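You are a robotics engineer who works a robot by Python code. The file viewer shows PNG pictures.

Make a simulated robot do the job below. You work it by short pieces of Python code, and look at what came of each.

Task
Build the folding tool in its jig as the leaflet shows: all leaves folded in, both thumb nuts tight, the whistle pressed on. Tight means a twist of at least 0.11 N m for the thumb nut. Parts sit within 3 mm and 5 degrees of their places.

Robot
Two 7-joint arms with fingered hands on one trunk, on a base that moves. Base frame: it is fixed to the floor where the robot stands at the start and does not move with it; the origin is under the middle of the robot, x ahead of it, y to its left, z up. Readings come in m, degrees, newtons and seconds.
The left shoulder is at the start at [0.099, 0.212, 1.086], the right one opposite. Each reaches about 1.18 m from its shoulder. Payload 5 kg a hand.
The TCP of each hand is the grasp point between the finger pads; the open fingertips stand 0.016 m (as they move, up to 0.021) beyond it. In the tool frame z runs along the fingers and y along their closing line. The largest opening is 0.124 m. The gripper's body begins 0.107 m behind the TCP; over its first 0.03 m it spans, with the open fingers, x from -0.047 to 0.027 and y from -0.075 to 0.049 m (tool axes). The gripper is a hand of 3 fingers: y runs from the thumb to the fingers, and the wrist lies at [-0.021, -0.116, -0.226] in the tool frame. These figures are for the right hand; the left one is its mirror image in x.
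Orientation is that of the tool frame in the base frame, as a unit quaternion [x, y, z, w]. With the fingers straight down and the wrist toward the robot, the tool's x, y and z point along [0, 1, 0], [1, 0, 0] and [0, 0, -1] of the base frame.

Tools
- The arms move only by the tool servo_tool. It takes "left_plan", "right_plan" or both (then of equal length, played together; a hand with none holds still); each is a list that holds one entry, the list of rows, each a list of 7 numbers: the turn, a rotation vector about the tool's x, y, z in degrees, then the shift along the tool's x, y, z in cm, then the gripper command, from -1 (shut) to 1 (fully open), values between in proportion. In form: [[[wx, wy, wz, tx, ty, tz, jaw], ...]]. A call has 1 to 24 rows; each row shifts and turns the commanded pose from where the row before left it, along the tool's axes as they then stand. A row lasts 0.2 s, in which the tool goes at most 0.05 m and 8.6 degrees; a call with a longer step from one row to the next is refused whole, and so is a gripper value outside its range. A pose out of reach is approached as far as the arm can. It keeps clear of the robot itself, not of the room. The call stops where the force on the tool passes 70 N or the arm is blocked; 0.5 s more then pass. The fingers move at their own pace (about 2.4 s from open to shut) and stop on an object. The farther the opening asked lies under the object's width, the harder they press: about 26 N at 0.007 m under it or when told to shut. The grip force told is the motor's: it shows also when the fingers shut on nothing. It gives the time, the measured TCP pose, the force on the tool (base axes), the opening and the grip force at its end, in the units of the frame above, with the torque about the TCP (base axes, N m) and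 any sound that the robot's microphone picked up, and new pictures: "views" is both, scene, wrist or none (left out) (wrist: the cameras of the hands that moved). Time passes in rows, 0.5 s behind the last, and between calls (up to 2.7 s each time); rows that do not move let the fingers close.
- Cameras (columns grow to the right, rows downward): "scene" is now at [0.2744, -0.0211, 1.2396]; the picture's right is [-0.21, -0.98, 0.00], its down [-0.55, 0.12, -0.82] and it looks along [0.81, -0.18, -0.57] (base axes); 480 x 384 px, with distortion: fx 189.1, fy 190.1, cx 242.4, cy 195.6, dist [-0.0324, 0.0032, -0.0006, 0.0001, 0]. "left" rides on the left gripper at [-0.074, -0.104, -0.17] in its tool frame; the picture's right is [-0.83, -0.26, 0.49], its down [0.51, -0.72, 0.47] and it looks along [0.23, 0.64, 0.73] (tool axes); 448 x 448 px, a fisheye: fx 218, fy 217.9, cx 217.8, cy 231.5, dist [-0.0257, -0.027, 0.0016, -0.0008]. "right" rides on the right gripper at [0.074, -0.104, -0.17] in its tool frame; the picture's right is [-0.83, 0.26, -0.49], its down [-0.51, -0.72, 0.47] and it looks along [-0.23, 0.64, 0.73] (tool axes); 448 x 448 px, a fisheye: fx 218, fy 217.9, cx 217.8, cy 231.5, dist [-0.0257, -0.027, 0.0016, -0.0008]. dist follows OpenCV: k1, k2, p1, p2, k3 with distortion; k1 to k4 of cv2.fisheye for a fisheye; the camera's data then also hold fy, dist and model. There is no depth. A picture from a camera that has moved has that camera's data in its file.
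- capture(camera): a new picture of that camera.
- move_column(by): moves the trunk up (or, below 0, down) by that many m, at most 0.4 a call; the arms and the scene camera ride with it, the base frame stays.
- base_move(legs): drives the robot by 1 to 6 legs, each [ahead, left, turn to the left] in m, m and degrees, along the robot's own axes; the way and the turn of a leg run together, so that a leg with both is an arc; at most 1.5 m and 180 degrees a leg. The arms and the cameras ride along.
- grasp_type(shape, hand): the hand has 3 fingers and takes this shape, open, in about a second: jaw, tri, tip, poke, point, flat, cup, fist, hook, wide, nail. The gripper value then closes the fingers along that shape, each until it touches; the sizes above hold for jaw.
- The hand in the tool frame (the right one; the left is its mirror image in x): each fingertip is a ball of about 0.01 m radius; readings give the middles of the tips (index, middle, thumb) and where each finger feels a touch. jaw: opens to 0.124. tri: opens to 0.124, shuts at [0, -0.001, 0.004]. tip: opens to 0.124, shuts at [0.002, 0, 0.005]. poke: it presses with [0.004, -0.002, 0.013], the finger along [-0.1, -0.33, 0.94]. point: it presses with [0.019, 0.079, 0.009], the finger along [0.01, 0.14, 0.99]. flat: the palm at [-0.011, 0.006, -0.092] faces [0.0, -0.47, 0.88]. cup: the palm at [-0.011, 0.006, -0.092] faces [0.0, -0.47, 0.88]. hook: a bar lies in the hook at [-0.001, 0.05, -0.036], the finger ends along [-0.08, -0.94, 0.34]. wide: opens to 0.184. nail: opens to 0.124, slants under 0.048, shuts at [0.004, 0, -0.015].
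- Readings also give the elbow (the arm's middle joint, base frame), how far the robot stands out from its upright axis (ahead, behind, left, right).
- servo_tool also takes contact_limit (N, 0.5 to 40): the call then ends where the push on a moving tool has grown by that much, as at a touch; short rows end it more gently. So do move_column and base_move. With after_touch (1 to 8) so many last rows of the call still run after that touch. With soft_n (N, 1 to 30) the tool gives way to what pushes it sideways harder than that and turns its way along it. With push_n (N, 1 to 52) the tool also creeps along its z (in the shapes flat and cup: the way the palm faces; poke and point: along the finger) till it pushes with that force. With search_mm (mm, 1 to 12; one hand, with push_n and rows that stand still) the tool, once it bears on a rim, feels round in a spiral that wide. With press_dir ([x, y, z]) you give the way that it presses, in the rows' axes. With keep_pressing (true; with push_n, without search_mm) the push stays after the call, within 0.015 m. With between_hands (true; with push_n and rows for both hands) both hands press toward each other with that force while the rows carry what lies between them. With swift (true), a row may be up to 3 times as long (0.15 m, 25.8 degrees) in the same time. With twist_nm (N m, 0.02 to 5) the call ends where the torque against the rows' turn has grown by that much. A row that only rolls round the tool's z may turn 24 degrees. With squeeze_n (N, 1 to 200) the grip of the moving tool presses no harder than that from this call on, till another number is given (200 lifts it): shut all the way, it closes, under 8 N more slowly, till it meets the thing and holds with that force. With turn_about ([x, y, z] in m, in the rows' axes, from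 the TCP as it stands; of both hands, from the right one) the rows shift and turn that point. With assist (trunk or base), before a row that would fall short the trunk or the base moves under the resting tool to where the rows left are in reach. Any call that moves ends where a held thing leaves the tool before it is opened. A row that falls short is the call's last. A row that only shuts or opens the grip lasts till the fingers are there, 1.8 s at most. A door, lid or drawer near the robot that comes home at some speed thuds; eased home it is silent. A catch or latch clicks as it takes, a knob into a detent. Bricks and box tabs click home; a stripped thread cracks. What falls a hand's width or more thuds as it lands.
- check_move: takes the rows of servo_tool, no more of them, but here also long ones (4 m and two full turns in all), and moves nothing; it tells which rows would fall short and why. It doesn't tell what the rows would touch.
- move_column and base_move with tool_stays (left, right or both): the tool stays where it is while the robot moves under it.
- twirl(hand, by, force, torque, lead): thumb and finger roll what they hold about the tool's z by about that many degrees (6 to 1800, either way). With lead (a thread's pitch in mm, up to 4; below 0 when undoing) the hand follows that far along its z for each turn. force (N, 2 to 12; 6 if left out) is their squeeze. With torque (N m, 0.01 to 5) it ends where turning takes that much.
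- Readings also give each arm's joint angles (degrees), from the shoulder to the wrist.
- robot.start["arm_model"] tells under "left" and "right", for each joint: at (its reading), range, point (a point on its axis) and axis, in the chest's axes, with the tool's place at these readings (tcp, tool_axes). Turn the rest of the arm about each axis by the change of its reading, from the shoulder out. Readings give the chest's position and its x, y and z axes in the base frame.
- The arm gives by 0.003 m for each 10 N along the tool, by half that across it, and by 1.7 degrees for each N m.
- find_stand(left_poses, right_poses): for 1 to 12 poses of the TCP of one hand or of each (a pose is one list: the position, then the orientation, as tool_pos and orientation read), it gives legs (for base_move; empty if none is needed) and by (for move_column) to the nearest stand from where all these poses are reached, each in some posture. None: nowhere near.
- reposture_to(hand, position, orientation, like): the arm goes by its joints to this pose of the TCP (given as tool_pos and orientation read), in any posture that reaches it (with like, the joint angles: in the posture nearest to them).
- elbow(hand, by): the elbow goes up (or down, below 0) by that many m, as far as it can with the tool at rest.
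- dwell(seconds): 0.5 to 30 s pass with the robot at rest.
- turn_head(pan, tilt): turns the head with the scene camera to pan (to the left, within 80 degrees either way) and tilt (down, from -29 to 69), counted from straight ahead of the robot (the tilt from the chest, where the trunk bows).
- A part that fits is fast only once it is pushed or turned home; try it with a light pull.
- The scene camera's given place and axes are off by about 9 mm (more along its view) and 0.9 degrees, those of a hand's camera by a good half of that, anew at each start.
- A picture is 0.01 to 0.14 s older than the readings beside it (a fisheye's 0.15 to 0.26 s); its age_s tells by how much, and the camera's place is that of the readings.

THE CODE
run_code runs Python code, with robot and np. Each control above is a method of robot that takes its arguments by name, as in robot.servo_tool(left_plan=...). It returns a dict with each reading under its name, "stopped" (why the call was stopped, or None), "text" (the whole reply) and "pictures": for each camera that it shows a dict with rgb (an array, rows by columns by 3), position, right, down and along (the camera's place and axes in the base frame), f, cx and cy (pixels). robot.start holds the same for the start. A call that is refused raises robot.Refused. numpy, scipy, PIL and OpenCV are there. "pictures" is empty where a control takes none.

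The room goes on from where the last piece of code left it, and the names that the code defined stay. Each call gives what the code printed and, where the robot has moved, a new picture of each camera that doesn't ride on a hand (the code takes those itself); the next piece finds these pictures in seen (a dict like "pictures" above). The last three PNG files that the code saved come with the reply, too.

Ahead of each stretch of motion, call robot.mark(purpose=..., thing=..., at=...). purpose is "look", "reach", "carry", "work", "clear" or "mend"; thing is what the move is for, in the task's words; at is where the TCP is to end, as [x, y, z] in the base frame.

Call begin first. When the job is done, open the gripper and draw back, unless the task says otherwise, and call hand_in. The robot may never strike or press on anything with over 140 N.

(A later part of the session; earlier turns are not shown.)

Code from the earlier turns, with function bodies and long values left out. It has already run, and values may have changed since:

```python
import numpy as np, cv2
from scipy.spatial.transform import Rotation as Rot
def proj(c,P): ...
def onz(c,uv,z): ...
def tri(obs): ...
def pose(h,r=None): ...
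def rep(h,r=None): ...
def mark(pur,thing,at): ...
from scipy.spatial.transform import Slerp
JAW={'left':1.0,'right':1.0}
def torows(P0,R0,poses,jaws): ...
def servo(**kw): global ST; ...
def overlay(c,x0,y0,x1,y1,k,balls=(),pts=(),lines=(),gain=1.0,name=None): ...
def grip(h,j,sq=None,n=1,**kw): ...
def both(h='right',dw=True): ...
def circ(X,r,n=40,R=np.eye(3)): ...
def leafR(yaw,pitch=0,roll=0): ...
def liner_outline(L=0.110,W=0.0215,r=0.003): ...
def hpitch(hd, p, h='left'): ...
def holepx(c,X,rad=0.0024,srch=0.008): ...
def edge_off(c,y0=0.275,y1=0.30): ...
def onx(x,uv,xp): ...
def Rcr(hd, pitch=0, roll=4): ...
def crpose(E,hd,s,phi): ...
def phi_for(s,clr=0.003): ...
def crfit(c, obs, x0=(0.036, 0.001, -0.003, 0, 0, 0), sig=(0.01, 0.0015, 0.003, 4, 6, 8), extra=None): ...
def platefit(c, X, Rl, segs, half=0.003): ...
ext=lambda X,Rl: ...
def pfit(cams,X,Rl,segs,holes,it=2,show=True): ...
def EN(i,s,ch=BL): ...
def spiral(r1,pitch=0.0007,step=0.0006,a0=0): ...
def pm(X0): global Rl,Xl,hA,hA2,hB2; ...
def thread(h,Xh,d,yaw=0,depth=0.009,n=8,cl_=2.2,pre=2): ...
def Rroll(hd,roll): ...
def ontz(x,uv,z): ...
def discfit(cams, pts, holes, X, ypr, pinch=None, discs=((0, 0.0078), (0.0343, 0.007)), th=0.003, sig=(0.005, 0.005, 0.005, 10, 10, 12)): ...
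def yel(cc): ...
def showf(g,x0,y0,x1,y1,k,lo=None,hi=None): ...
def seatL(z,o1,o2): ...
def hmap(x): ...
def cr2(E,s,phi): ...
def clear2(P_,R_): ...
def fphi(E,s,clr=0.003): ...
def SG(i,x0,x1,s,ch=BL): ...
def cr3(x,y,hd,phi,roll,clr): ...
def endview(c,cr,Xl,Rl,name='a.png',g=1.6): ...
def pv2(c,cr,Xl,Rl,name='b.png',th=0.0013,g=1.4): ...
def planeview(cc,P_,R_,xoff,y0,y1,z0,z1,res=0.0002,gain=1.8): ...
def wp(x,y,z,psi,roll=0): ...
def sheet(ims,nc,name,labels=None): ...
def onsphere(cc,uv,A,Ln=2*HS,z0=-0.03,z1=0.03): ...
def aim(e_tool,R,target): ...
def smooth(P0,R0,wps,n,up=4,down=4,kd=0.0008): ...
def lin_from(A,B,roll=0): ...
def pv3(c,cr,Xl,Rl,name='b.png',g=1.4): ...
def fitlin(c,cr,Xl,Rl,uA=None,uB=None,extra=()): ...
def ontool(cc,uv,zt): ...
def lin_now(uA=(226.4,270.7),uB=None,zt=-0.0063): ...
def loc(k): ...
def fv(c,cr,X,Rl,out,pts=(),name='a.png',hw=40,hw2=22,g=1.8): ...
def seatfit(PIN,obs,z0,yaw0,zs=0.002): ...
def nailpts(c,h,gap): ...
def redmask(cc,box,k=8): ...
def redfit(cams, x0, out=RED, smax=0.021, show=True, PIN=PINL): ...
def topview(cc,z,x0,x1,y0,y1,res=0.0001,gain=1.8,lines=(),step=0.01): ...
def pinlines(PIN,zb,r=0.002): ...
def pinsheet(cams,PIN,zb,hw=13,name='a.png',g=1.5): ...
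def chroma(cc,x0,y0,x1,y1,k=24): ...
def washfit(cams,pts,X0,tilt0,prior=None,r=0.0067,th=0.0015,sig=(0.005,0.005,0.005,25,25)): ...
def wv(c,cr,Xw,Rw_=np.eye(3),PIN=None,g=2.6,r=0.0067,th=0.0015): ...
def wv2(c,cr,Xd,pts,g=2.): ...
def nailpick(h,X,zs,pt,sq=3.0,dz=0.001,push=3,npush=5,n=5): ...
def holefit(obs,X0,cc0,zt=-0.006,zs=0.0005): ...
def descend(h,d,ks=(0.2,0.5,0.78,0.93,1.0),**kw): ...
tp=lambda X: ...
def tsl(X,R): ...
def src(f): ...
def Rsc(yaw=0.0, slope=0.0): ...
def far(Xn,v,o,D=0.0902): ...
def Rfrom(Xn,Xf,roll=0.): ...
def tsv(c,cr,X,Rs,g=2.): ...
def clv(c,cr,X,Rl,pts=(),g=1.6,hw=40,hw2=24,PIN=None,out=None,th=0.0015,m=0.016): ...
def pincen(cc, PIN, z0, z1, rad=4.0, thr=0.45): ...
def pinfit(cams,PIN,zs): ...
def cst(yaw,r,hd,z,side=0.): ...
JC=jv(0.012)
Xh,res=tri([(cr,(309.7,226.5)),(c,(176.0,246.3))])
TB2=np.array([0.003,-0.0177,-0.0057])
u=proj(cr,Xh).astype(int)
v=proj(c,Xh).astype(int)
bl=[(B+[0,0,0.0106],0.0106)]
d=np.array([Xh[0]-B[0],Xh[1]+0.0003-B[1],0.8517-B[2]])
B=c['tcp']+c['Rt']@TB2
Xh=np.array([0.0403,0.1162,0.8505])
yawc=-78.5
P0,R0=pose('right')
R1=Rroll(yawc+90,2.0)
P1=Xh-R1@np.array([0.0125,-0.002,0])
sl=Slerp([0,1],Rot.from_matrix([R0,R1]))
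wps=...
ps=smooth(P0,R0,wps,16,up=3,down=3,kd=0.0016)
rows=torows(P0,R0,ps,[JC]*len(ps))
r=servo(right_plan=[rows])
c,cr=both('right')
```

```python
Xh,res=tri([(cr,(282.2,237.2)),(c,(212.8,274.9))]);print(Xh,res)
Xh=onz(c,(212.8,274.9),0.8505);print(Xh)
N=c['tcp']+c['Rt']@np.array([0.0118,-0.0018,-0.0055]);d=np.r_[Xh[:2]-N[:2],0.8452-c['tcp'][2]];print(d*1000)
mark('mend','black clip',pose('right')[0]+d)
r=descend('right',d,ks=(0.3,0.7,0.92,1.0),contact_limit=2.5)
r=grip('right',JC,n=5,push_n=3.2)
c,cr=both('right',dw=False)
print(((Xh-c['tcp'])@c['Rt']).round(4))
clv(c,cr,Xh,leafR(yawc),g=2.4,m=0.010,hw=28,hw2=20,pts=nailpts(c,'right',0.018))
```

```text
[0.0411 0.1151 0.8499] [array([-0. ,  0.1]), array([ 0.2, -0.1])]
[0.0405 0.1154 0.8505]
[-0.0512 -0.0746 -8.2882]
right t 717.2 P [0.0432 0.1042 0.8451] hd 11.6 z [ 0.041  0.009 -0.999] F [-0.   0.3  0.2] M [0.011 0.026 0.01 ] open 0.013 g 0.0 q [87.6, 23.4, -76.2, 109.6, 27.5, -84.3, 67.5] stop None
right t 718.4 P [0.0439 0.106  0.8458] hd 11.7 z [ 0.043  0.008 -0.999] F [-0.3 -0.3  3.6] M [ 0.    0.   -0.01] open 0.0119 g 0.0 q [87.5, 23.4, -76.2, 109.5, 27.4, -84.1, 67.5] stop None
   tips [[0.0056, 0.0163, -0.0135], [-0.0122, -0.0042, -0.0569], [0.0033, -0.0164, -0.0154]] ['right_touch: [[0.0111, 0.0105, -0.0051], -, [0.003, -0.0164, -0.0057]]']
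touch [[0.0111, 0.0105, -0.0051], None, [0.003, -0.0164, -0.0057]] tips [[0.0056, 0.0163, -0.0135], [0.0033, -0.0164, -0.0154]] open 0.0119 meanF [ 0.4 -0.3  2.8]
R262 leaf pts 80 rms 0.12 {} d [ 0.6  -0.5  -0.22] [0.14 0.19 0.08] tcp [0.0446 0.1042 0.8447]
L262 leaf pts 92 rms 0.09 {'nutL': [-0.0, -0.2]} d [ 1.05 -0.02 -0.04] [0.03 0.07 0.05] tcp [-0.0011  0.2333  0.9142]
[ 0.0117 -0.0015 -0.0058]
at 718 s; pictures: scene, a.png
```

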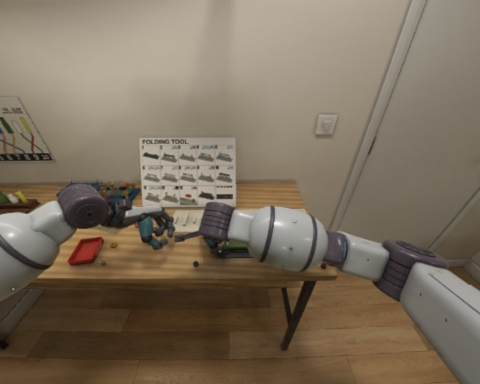

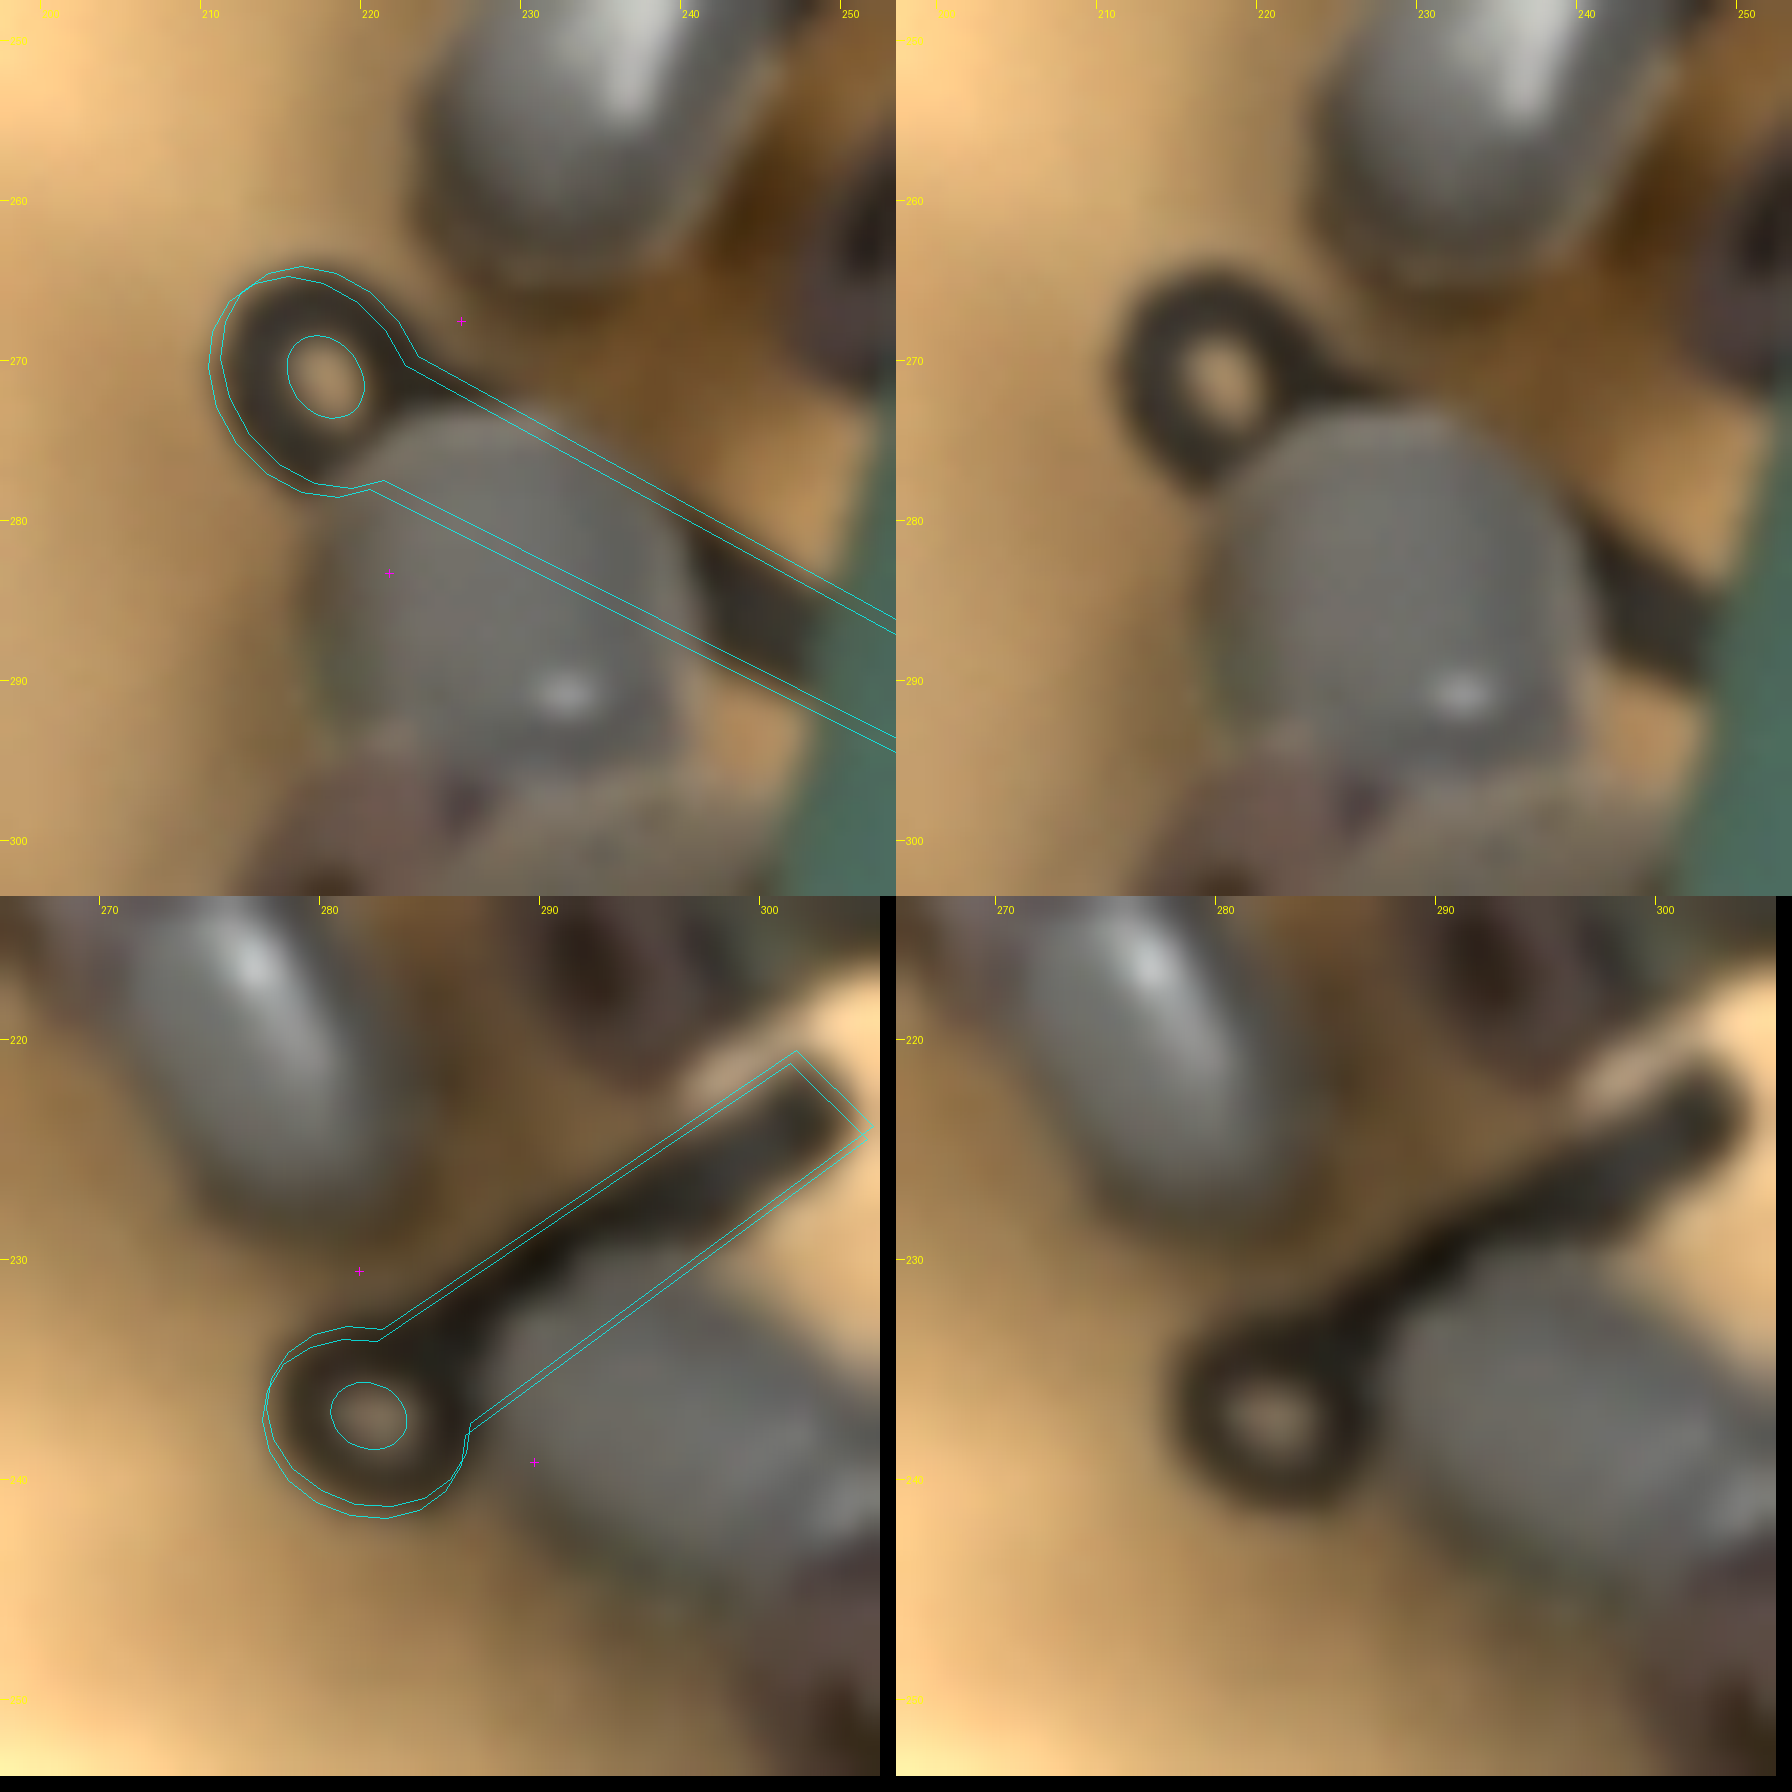

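```python
r=grip('right',-1,3.2,n=2,push_n=3.2)
c,cr=both('right',dw=False)
clv(c,cr,Xh,leafR(yawc),g=2.4,m=0.010,hw=28,hw2=20)
```

```text
right t 719.3 P [0.0443 0.106  0.8454] hd 11.7 z [ 0.04   0.01  -0.999] F [1.5 0.4 2.9] M [ 0.039 -0.017  0.03 ] open 0.007 g 3.4 q [87.5, 23.4, -76.2, 109.5, 27.4, -84.2, 67.5] stop None
   tips [[0.0064, 0.0131, -0.0148], [-0.013, -0.0051, -0.059], [0.0022, -0.0146, -0.0176]] ['right_touch: [[0.0096, 0.0068, -0.0057], -, [0.0075, -0.0098, -0.0077]]']
touch [[0.0096, 0.0068, -0.0057], None, [0.0075, -0.0098, -0.0077]] tips [[0.0064, 0.0131, -0.0148], [0.0022, -0.0146, -0.0176]] open 0.007 meanF [0.3 0.2 3.4]
R263 leaf pts 80 rms 0.13 {'jsL': [-0.1, -1.4], 'nutL': [-0.1, 0.3]} d [ 0.86 -0.04  0.63] [ 0.12 -0.13  0.  ] tcp [0.0453 0.1047 0.8451]
L263 leaf pts 91 rms 0.09 {'nutL': [-0.0, -0.2]} d [ 0.76 -0.03  0.15] [0.02 0.03 0.05] tcp [-0.0011  0.2333  0.9142]
at 719 s; pictures: scene, a.png
```

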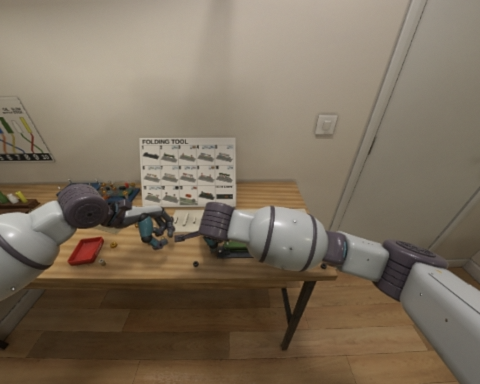

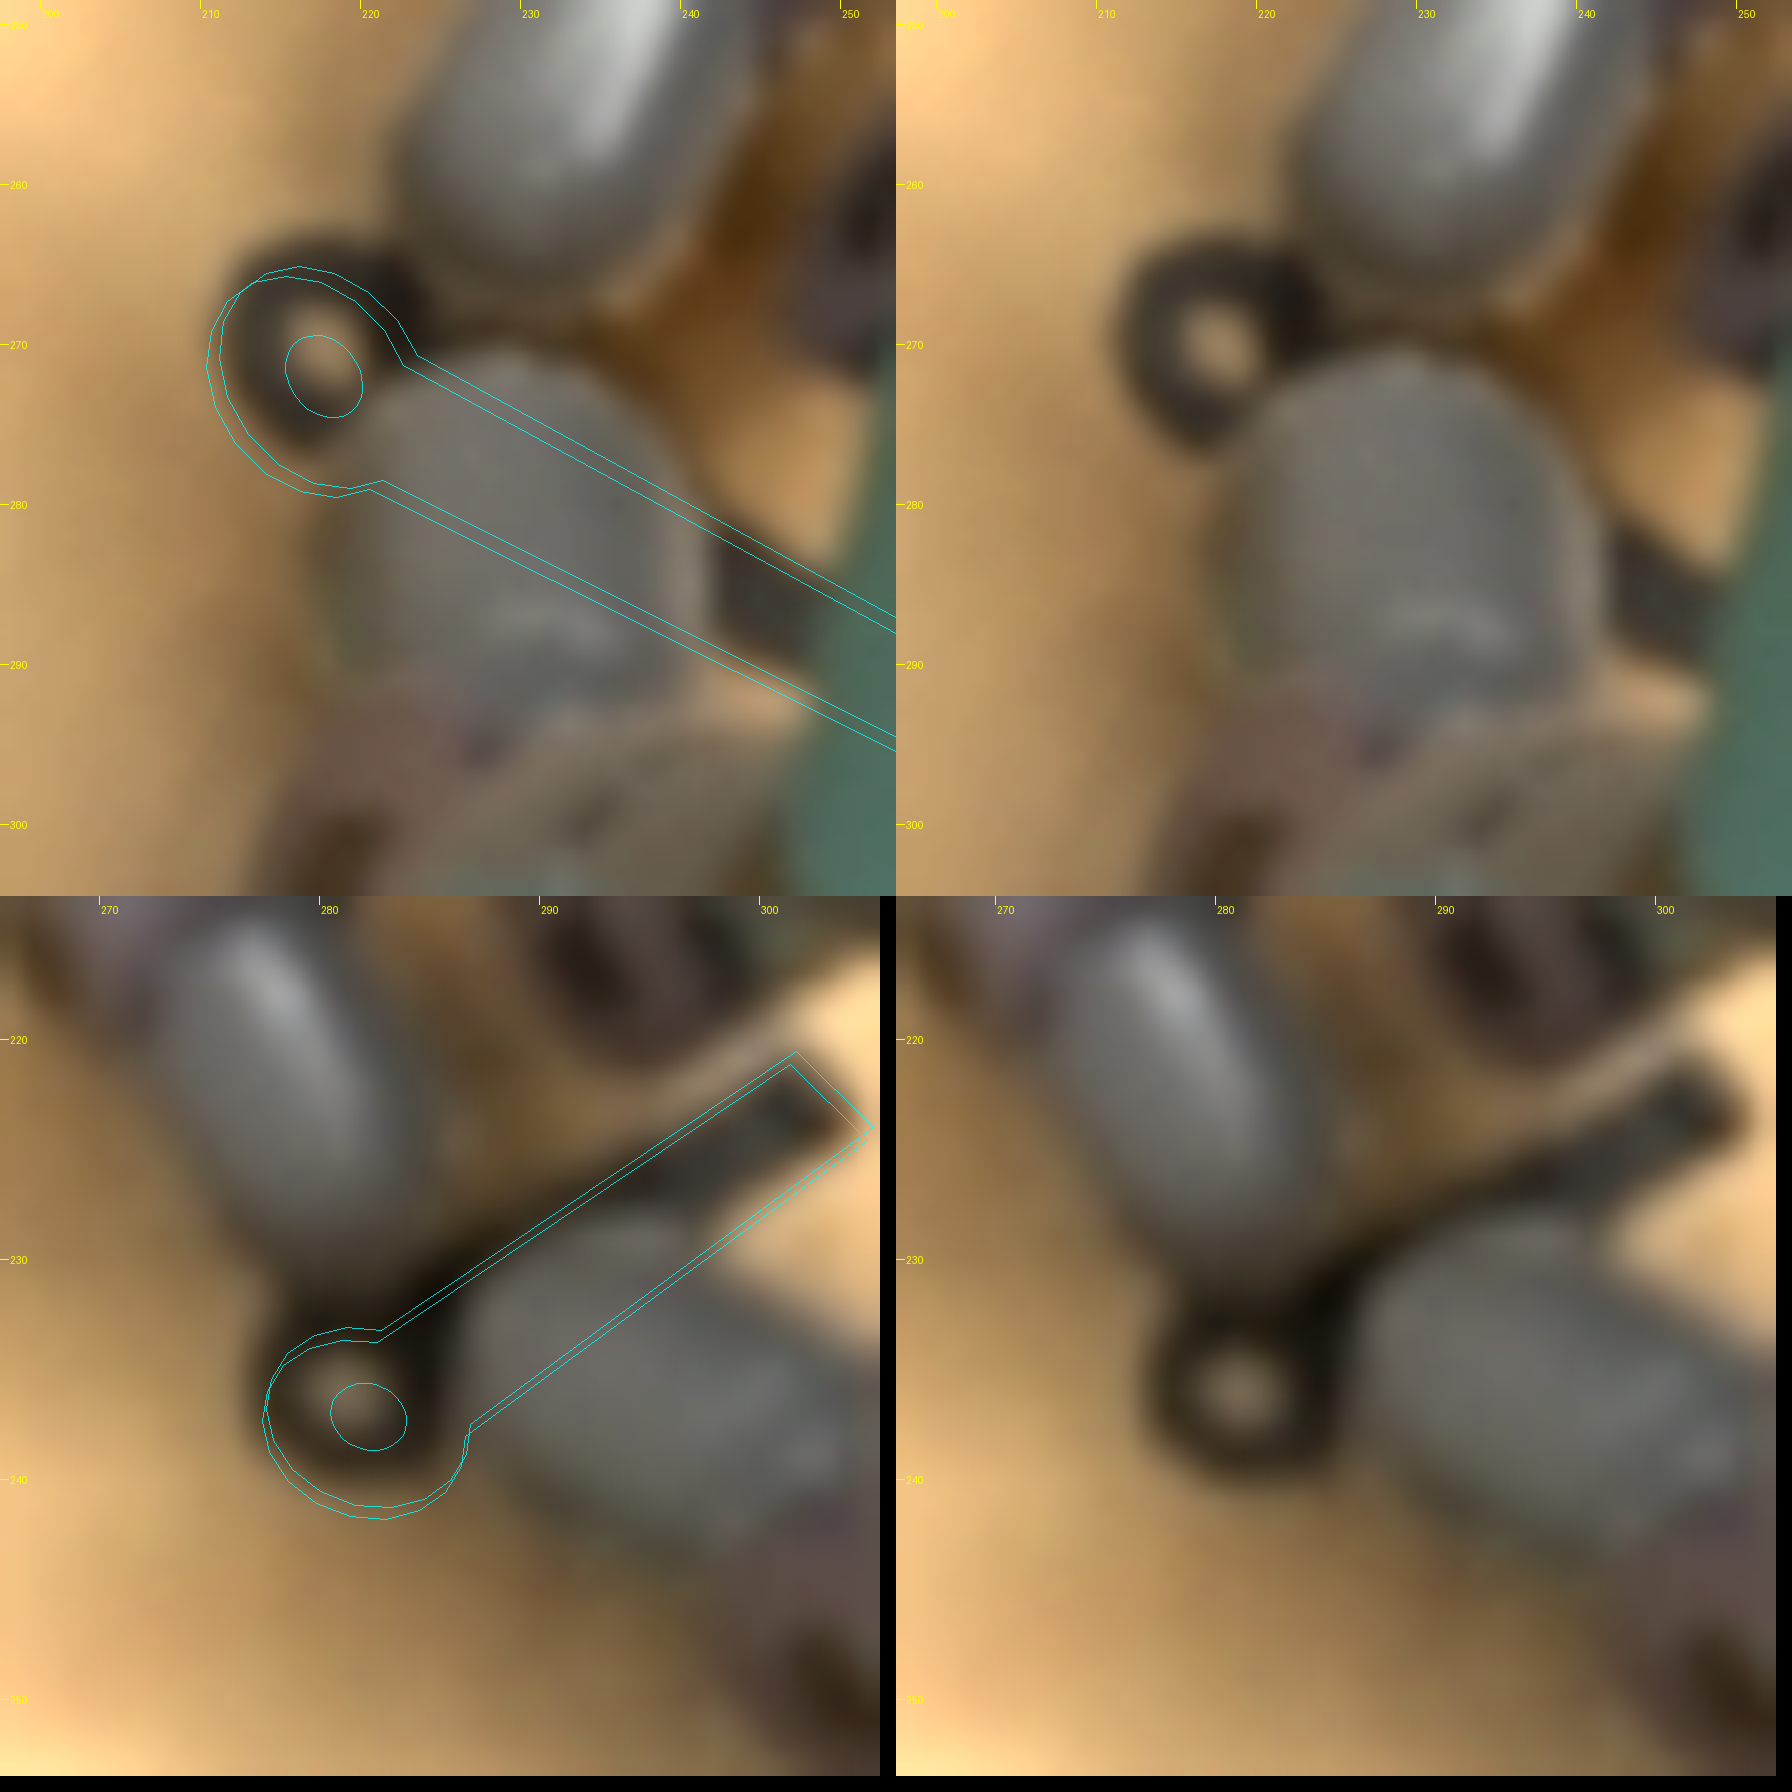

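```python
P0,R0=pose('right')
mark('mend','black clip',P0+[0,0,0.008])
ps=[(P0+[0,0,z],R0) for z in(0.0015,0.004,0.0065,0.008)]
r=servo(right_plan=[torows(P0,R0,ps,[-1.]*4)]);rep('right')
c,cr=both('right')
Xc=c['tcp']+c['Rt']@np.array([0.0122,-0.0003,-0.006])
clv(c,cr,Xc,leafR(yawc-2),g=2.4,m=0.010,hw=28,hw2=20)
```

```text
right t 720.5 P [0.0461 0.1048 0.8519] hd 11.7 z [ 0.04   0.01  -0.999] F [ 0.7  0.4 -0.4] M [ 0.002 -0.032  0.01 ] open 0.0059 g 3.6 q [87.8, 23.4, -75.8, 109.8, 27.9, -84.8, 67.3] stop None
touch [[0.0094, 0.0065, -0.0043], None, [0.0095, -0.0079, -0.0069]] tips [[0.0066, 0.0124, -0.0136], [0.0033, -0.0145, -0.0167]] open 0.0059 meanF [ 0.6 -0.3 -0.2]
R264 leaf pts 80 rms 0.11 {'jsL': [-0.1, -0.7]} d [ 0.41  0.22 -0.44] [ 0.04 -0.08  0.01] tcp [0.0456 0.1042 0.8504]
L264 leaf pts 92 rms 0.09 {'nutL': [-0.0, -0.2]} d [ 0.95 -0.09 -0.04] [0.03 0.06 0.06] tcp [-0.0008  0.2333  0.9141]
at 721 s; pictures: scene, a.png
```

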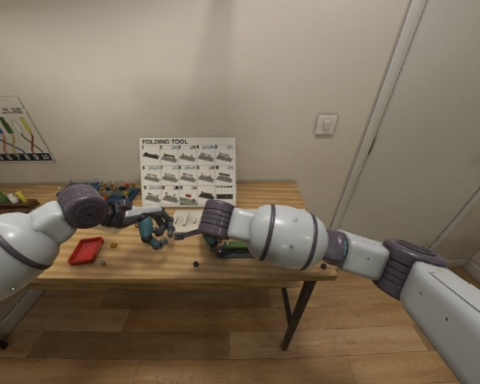

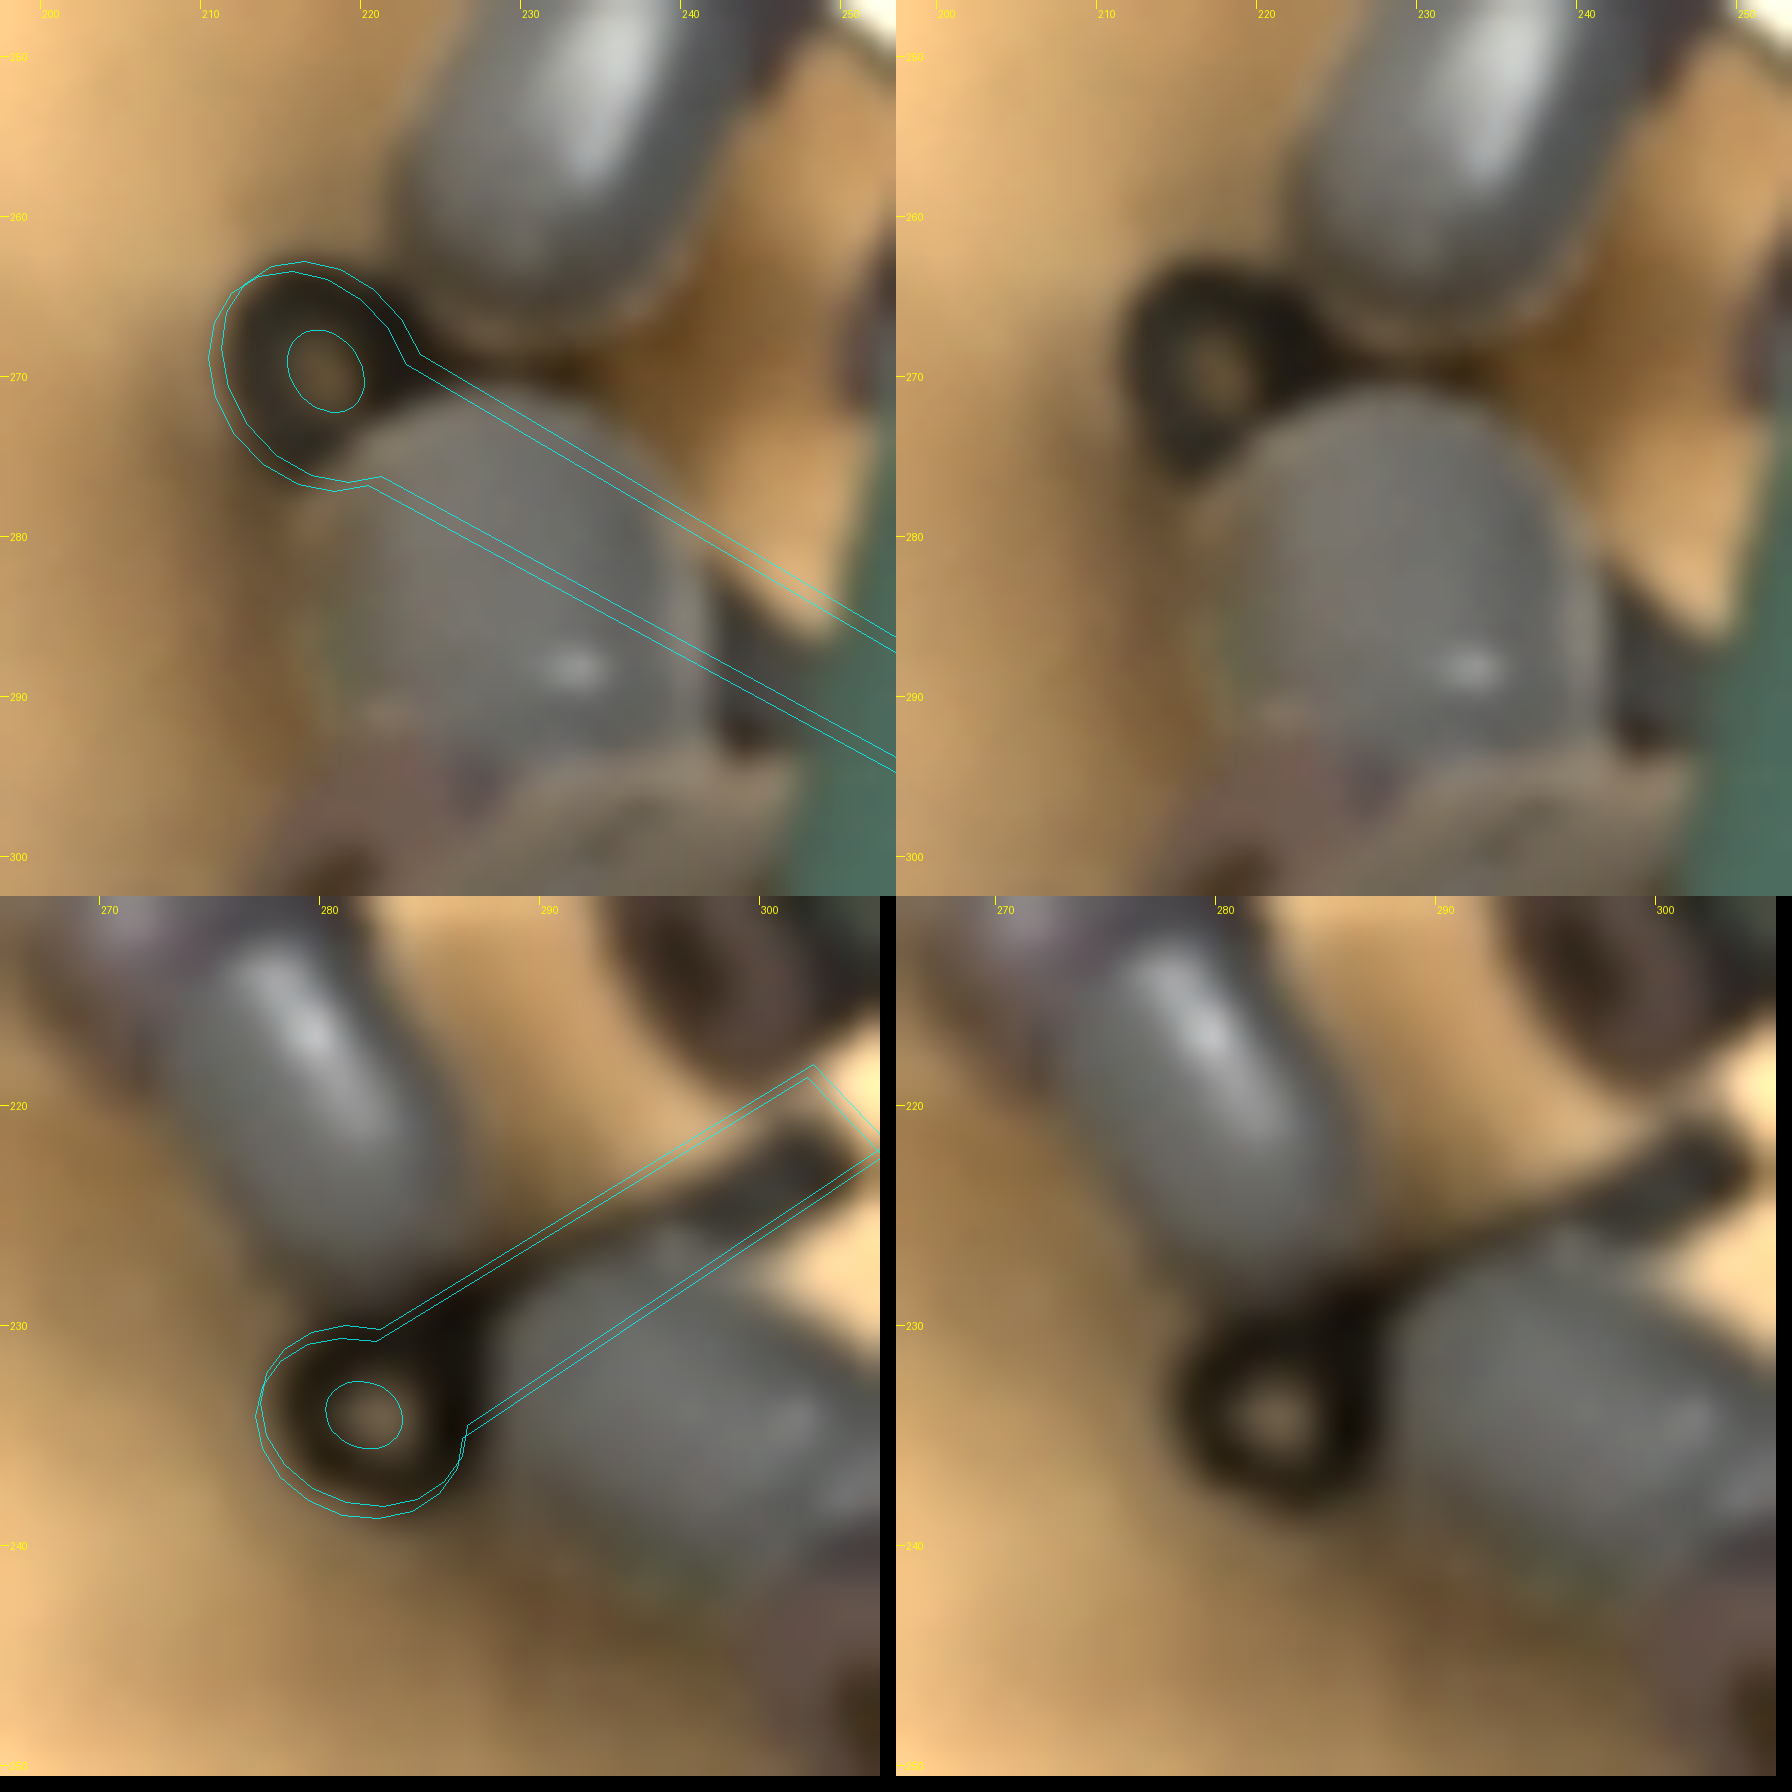

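```python
P0,R0=pose('right');ax=R0[:,0]*[1,1,0]
P1=P0-ax*0.005+[0,0,-0.0045]
mark('mend','black clip',P1)
ps=[(P0+[0,0,-0.002],R0),(P0+[0,0,-0.004],R0),(P0+[0,0,-0.004],R0),(P0+[0,0,-0.004],R0),(P0-ax*0.003+[0,0,-0.004],R0),(P1,R0)]
JAW['right']=JC
r=servo(right_plan=[torows(P0,R0,ps,[-1.,-1.,JC,JC,JC,JC])]);rep('right')
c,cr=both('right')
Xc=np.array([0.0425,0.1163,0.8505])
clv(c,cr,Xc,leafR(yawc-2),g=2.4,m=0.010,hw=28,hw2=20,pts=nailpts(c,'right',0.018))
```

```text
right t 723.1 P [0.0461 0.1003 0.8479] hd 11.7 z [ 0.04   0.01  -0.999] F [-0.  -0.4  0.3] M [0.019 0.007 0.   ] open 0.0121 g 0.1 q [87.4, 23.9, -75.7, 109.8, 27.7, -84.2, 67.0] stop None
touch None tips [[0.0051, 0.0167, -0.0144], [0.0026, -0.0163, -0.0172]] open 0.0121 meanF [ 0.2 -0.1  0.1]
R265 leaf pts 81 rms 0.11 {'nutL': [-0.1, -0.0]} d [ 0.48  0.27 -0.07] [0.02 0.11 0.04] tcp [0.0457 0.0998 0.8472]
L265 leaf pts 92 rms 0.09 {'nutL': [-0.1, -0.2]} d [ 1.    0.03 -0.09] [0.02 0.06 0.06] tcp [-0.0008  0.2334  0.914 ]
at 724 s; pictures: scene, a.png
```

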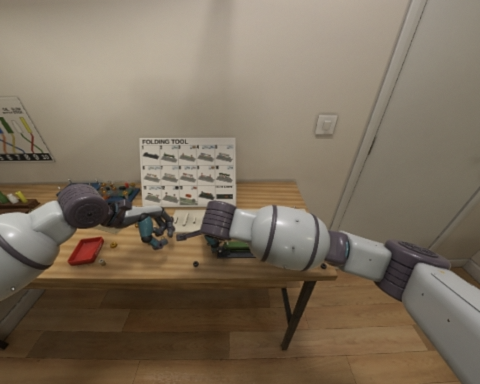

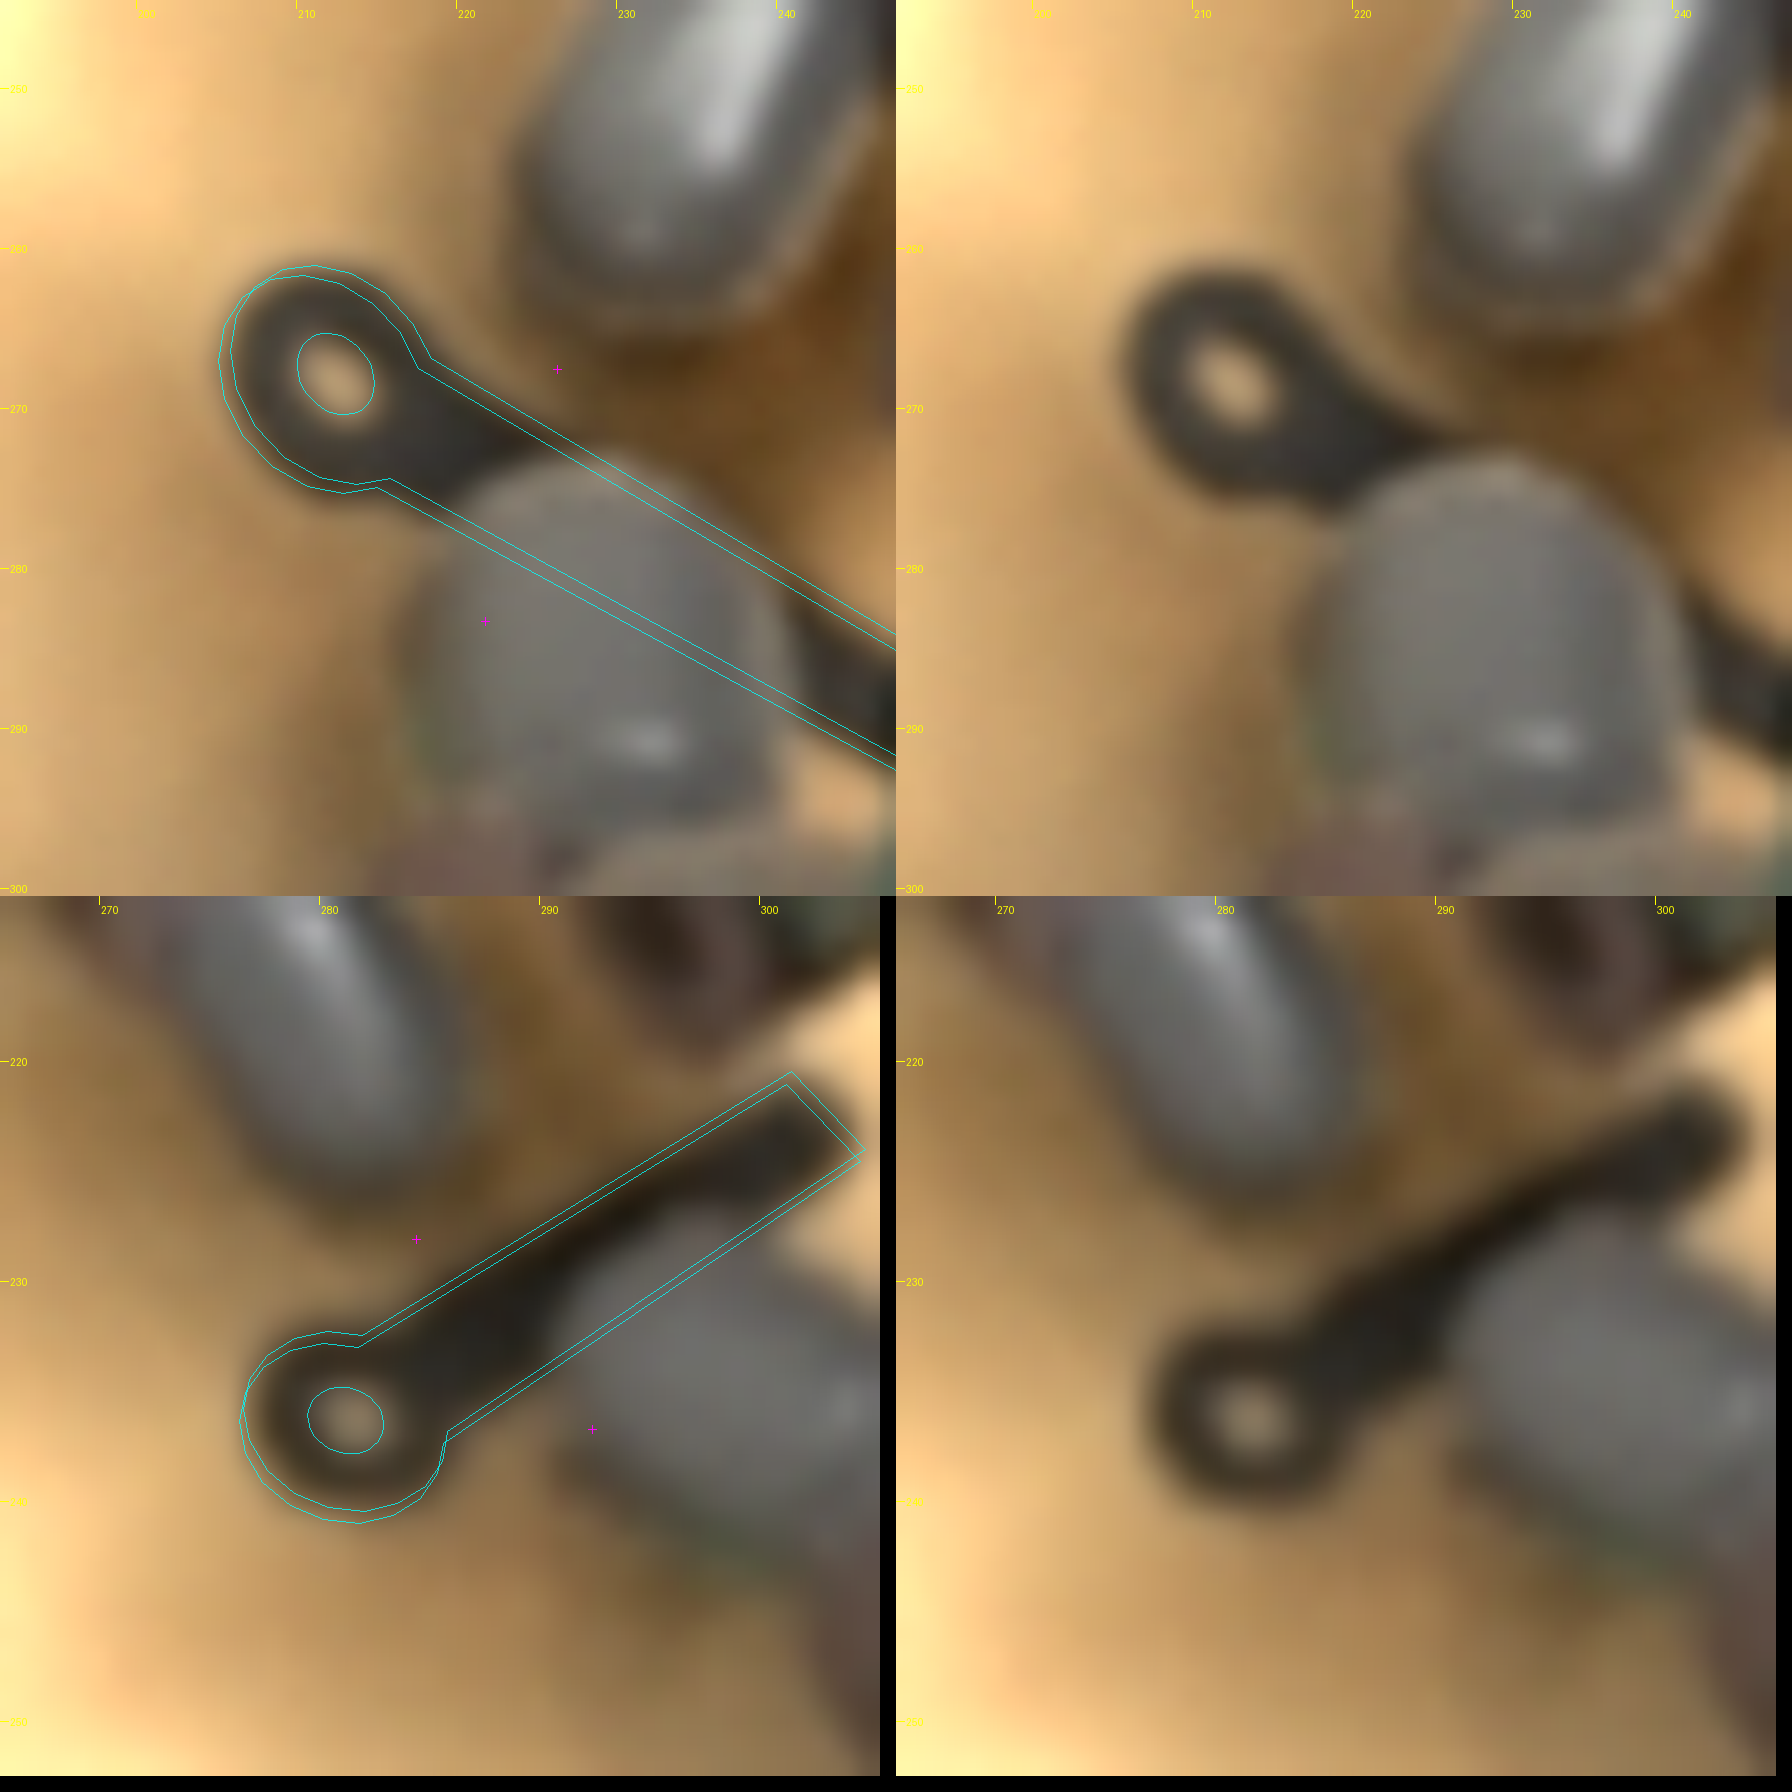

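```python
Xh=onz(c,(212.6,268.3),0.8505);print(Xh,((Xh-c['tcp'])@c['Rt']).round(4))
yawc=-80.3
P0,R0=pose('right');off=P0-c['tcp']
R1=Rroll(yawc+90,1.0)@Rot.from_euler('y',7,degrees=True).as_matrix()
G=Xh+leafR(yawc)@[0.0140,0,0];G[2]=0.8505
P1=G-R1@np.array([0.0042,-0.0016,-0.0056]);print(P1,P1-c['tcp'])
mark('mend','black clip',P1+off)
sl=Slerp([0,1],Rot.from_matrix([R0,R1]))
ps=[(P0+(P1+off-P0)*[k,k,kz],sl(k).as_matrix()) for k,kz in((0.35,0),(0.75,0.2),(1,0.6),(1,1))]
r=servo(right_plan=[torows(P0,R0,ps,[JC]*4)],contact_limit=3);rep('right')
r=grip('right',JC,n=5,push_n=3.2)
c,cr=both('right',dw=False)
print(((Xh-c['tcp'])@c['Rt']).round(4))
clv(c,cr,Xh,leafR(yawc),g=2.4,m=0.012,hw=28,hw2=20,pts=nailpts(c,'right',0.018))
```

```text
[0.0427 0.1158 0.8505] [ 0.0163  0.0005 -0.0032]
[0.0474 0.0989 0.8445] [ 0.0017 -0.0009 -0.0028]
right t 724.8 P [0.0475 0.0996 0.8447] hd 9.7 z [-0.007  0.118 -0.993] F [-0.4 -0.3  0.1] M [ 0.017 -0.015 -0.01 ] open 0.0123 g 0.1 q [84.9, 25.5, -72.5, 109.7, 30.2, -80.3, 68.8] stop None
right t 725.9 P [0.0472 0.0995 0.8443] hd 9.7 z [-0.007  0.118 -0.993] F [-0.3 -0.2  5. ] M [-0.007  0.019  0.   ] open 0.0121 g 0.0 q [84.9, 25.5, -72.5, 109.7, 30.1, -80.2, 68.8] stop None
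   tips [[0.0049, 0.0158, -0.0134], [-0.0123, -0.0046, -0.0571], [0.0034, -0.0172, -0.0173]] ['right_touch: [[0.0047, 0.016, -0.0048], -, [-0.0021, -0.0083, -0.0058]]']
touch [[0.0047, 0.016, -0.0048], None, [-0.0021, -0.0083, -0.0058]] tips [[0.0049, 0.0158, -0.0134], [0.0034, -0.0172, -0.0173]] open 0.0121 meanF [ 0.3 -0.1  3.2]
R266 leaf pts 82 rms 0.09 {} d [ 0.74 -0.13  0.03] [0.07 0.08 0.13] tcp [0.0472 0.0984 0.8441]
L266 leaf pts 91 rms 0.09 {'nutL': [-0.0, -0.2]} d [ 1.09 -0.01 -0.15] [0.03 0.07 0.05] tcp [-0.0009  0.2333  0.9141]
[ 0.0185 -0.0013 -0.0042]
at 726 s; pictures: scene, a.png
```

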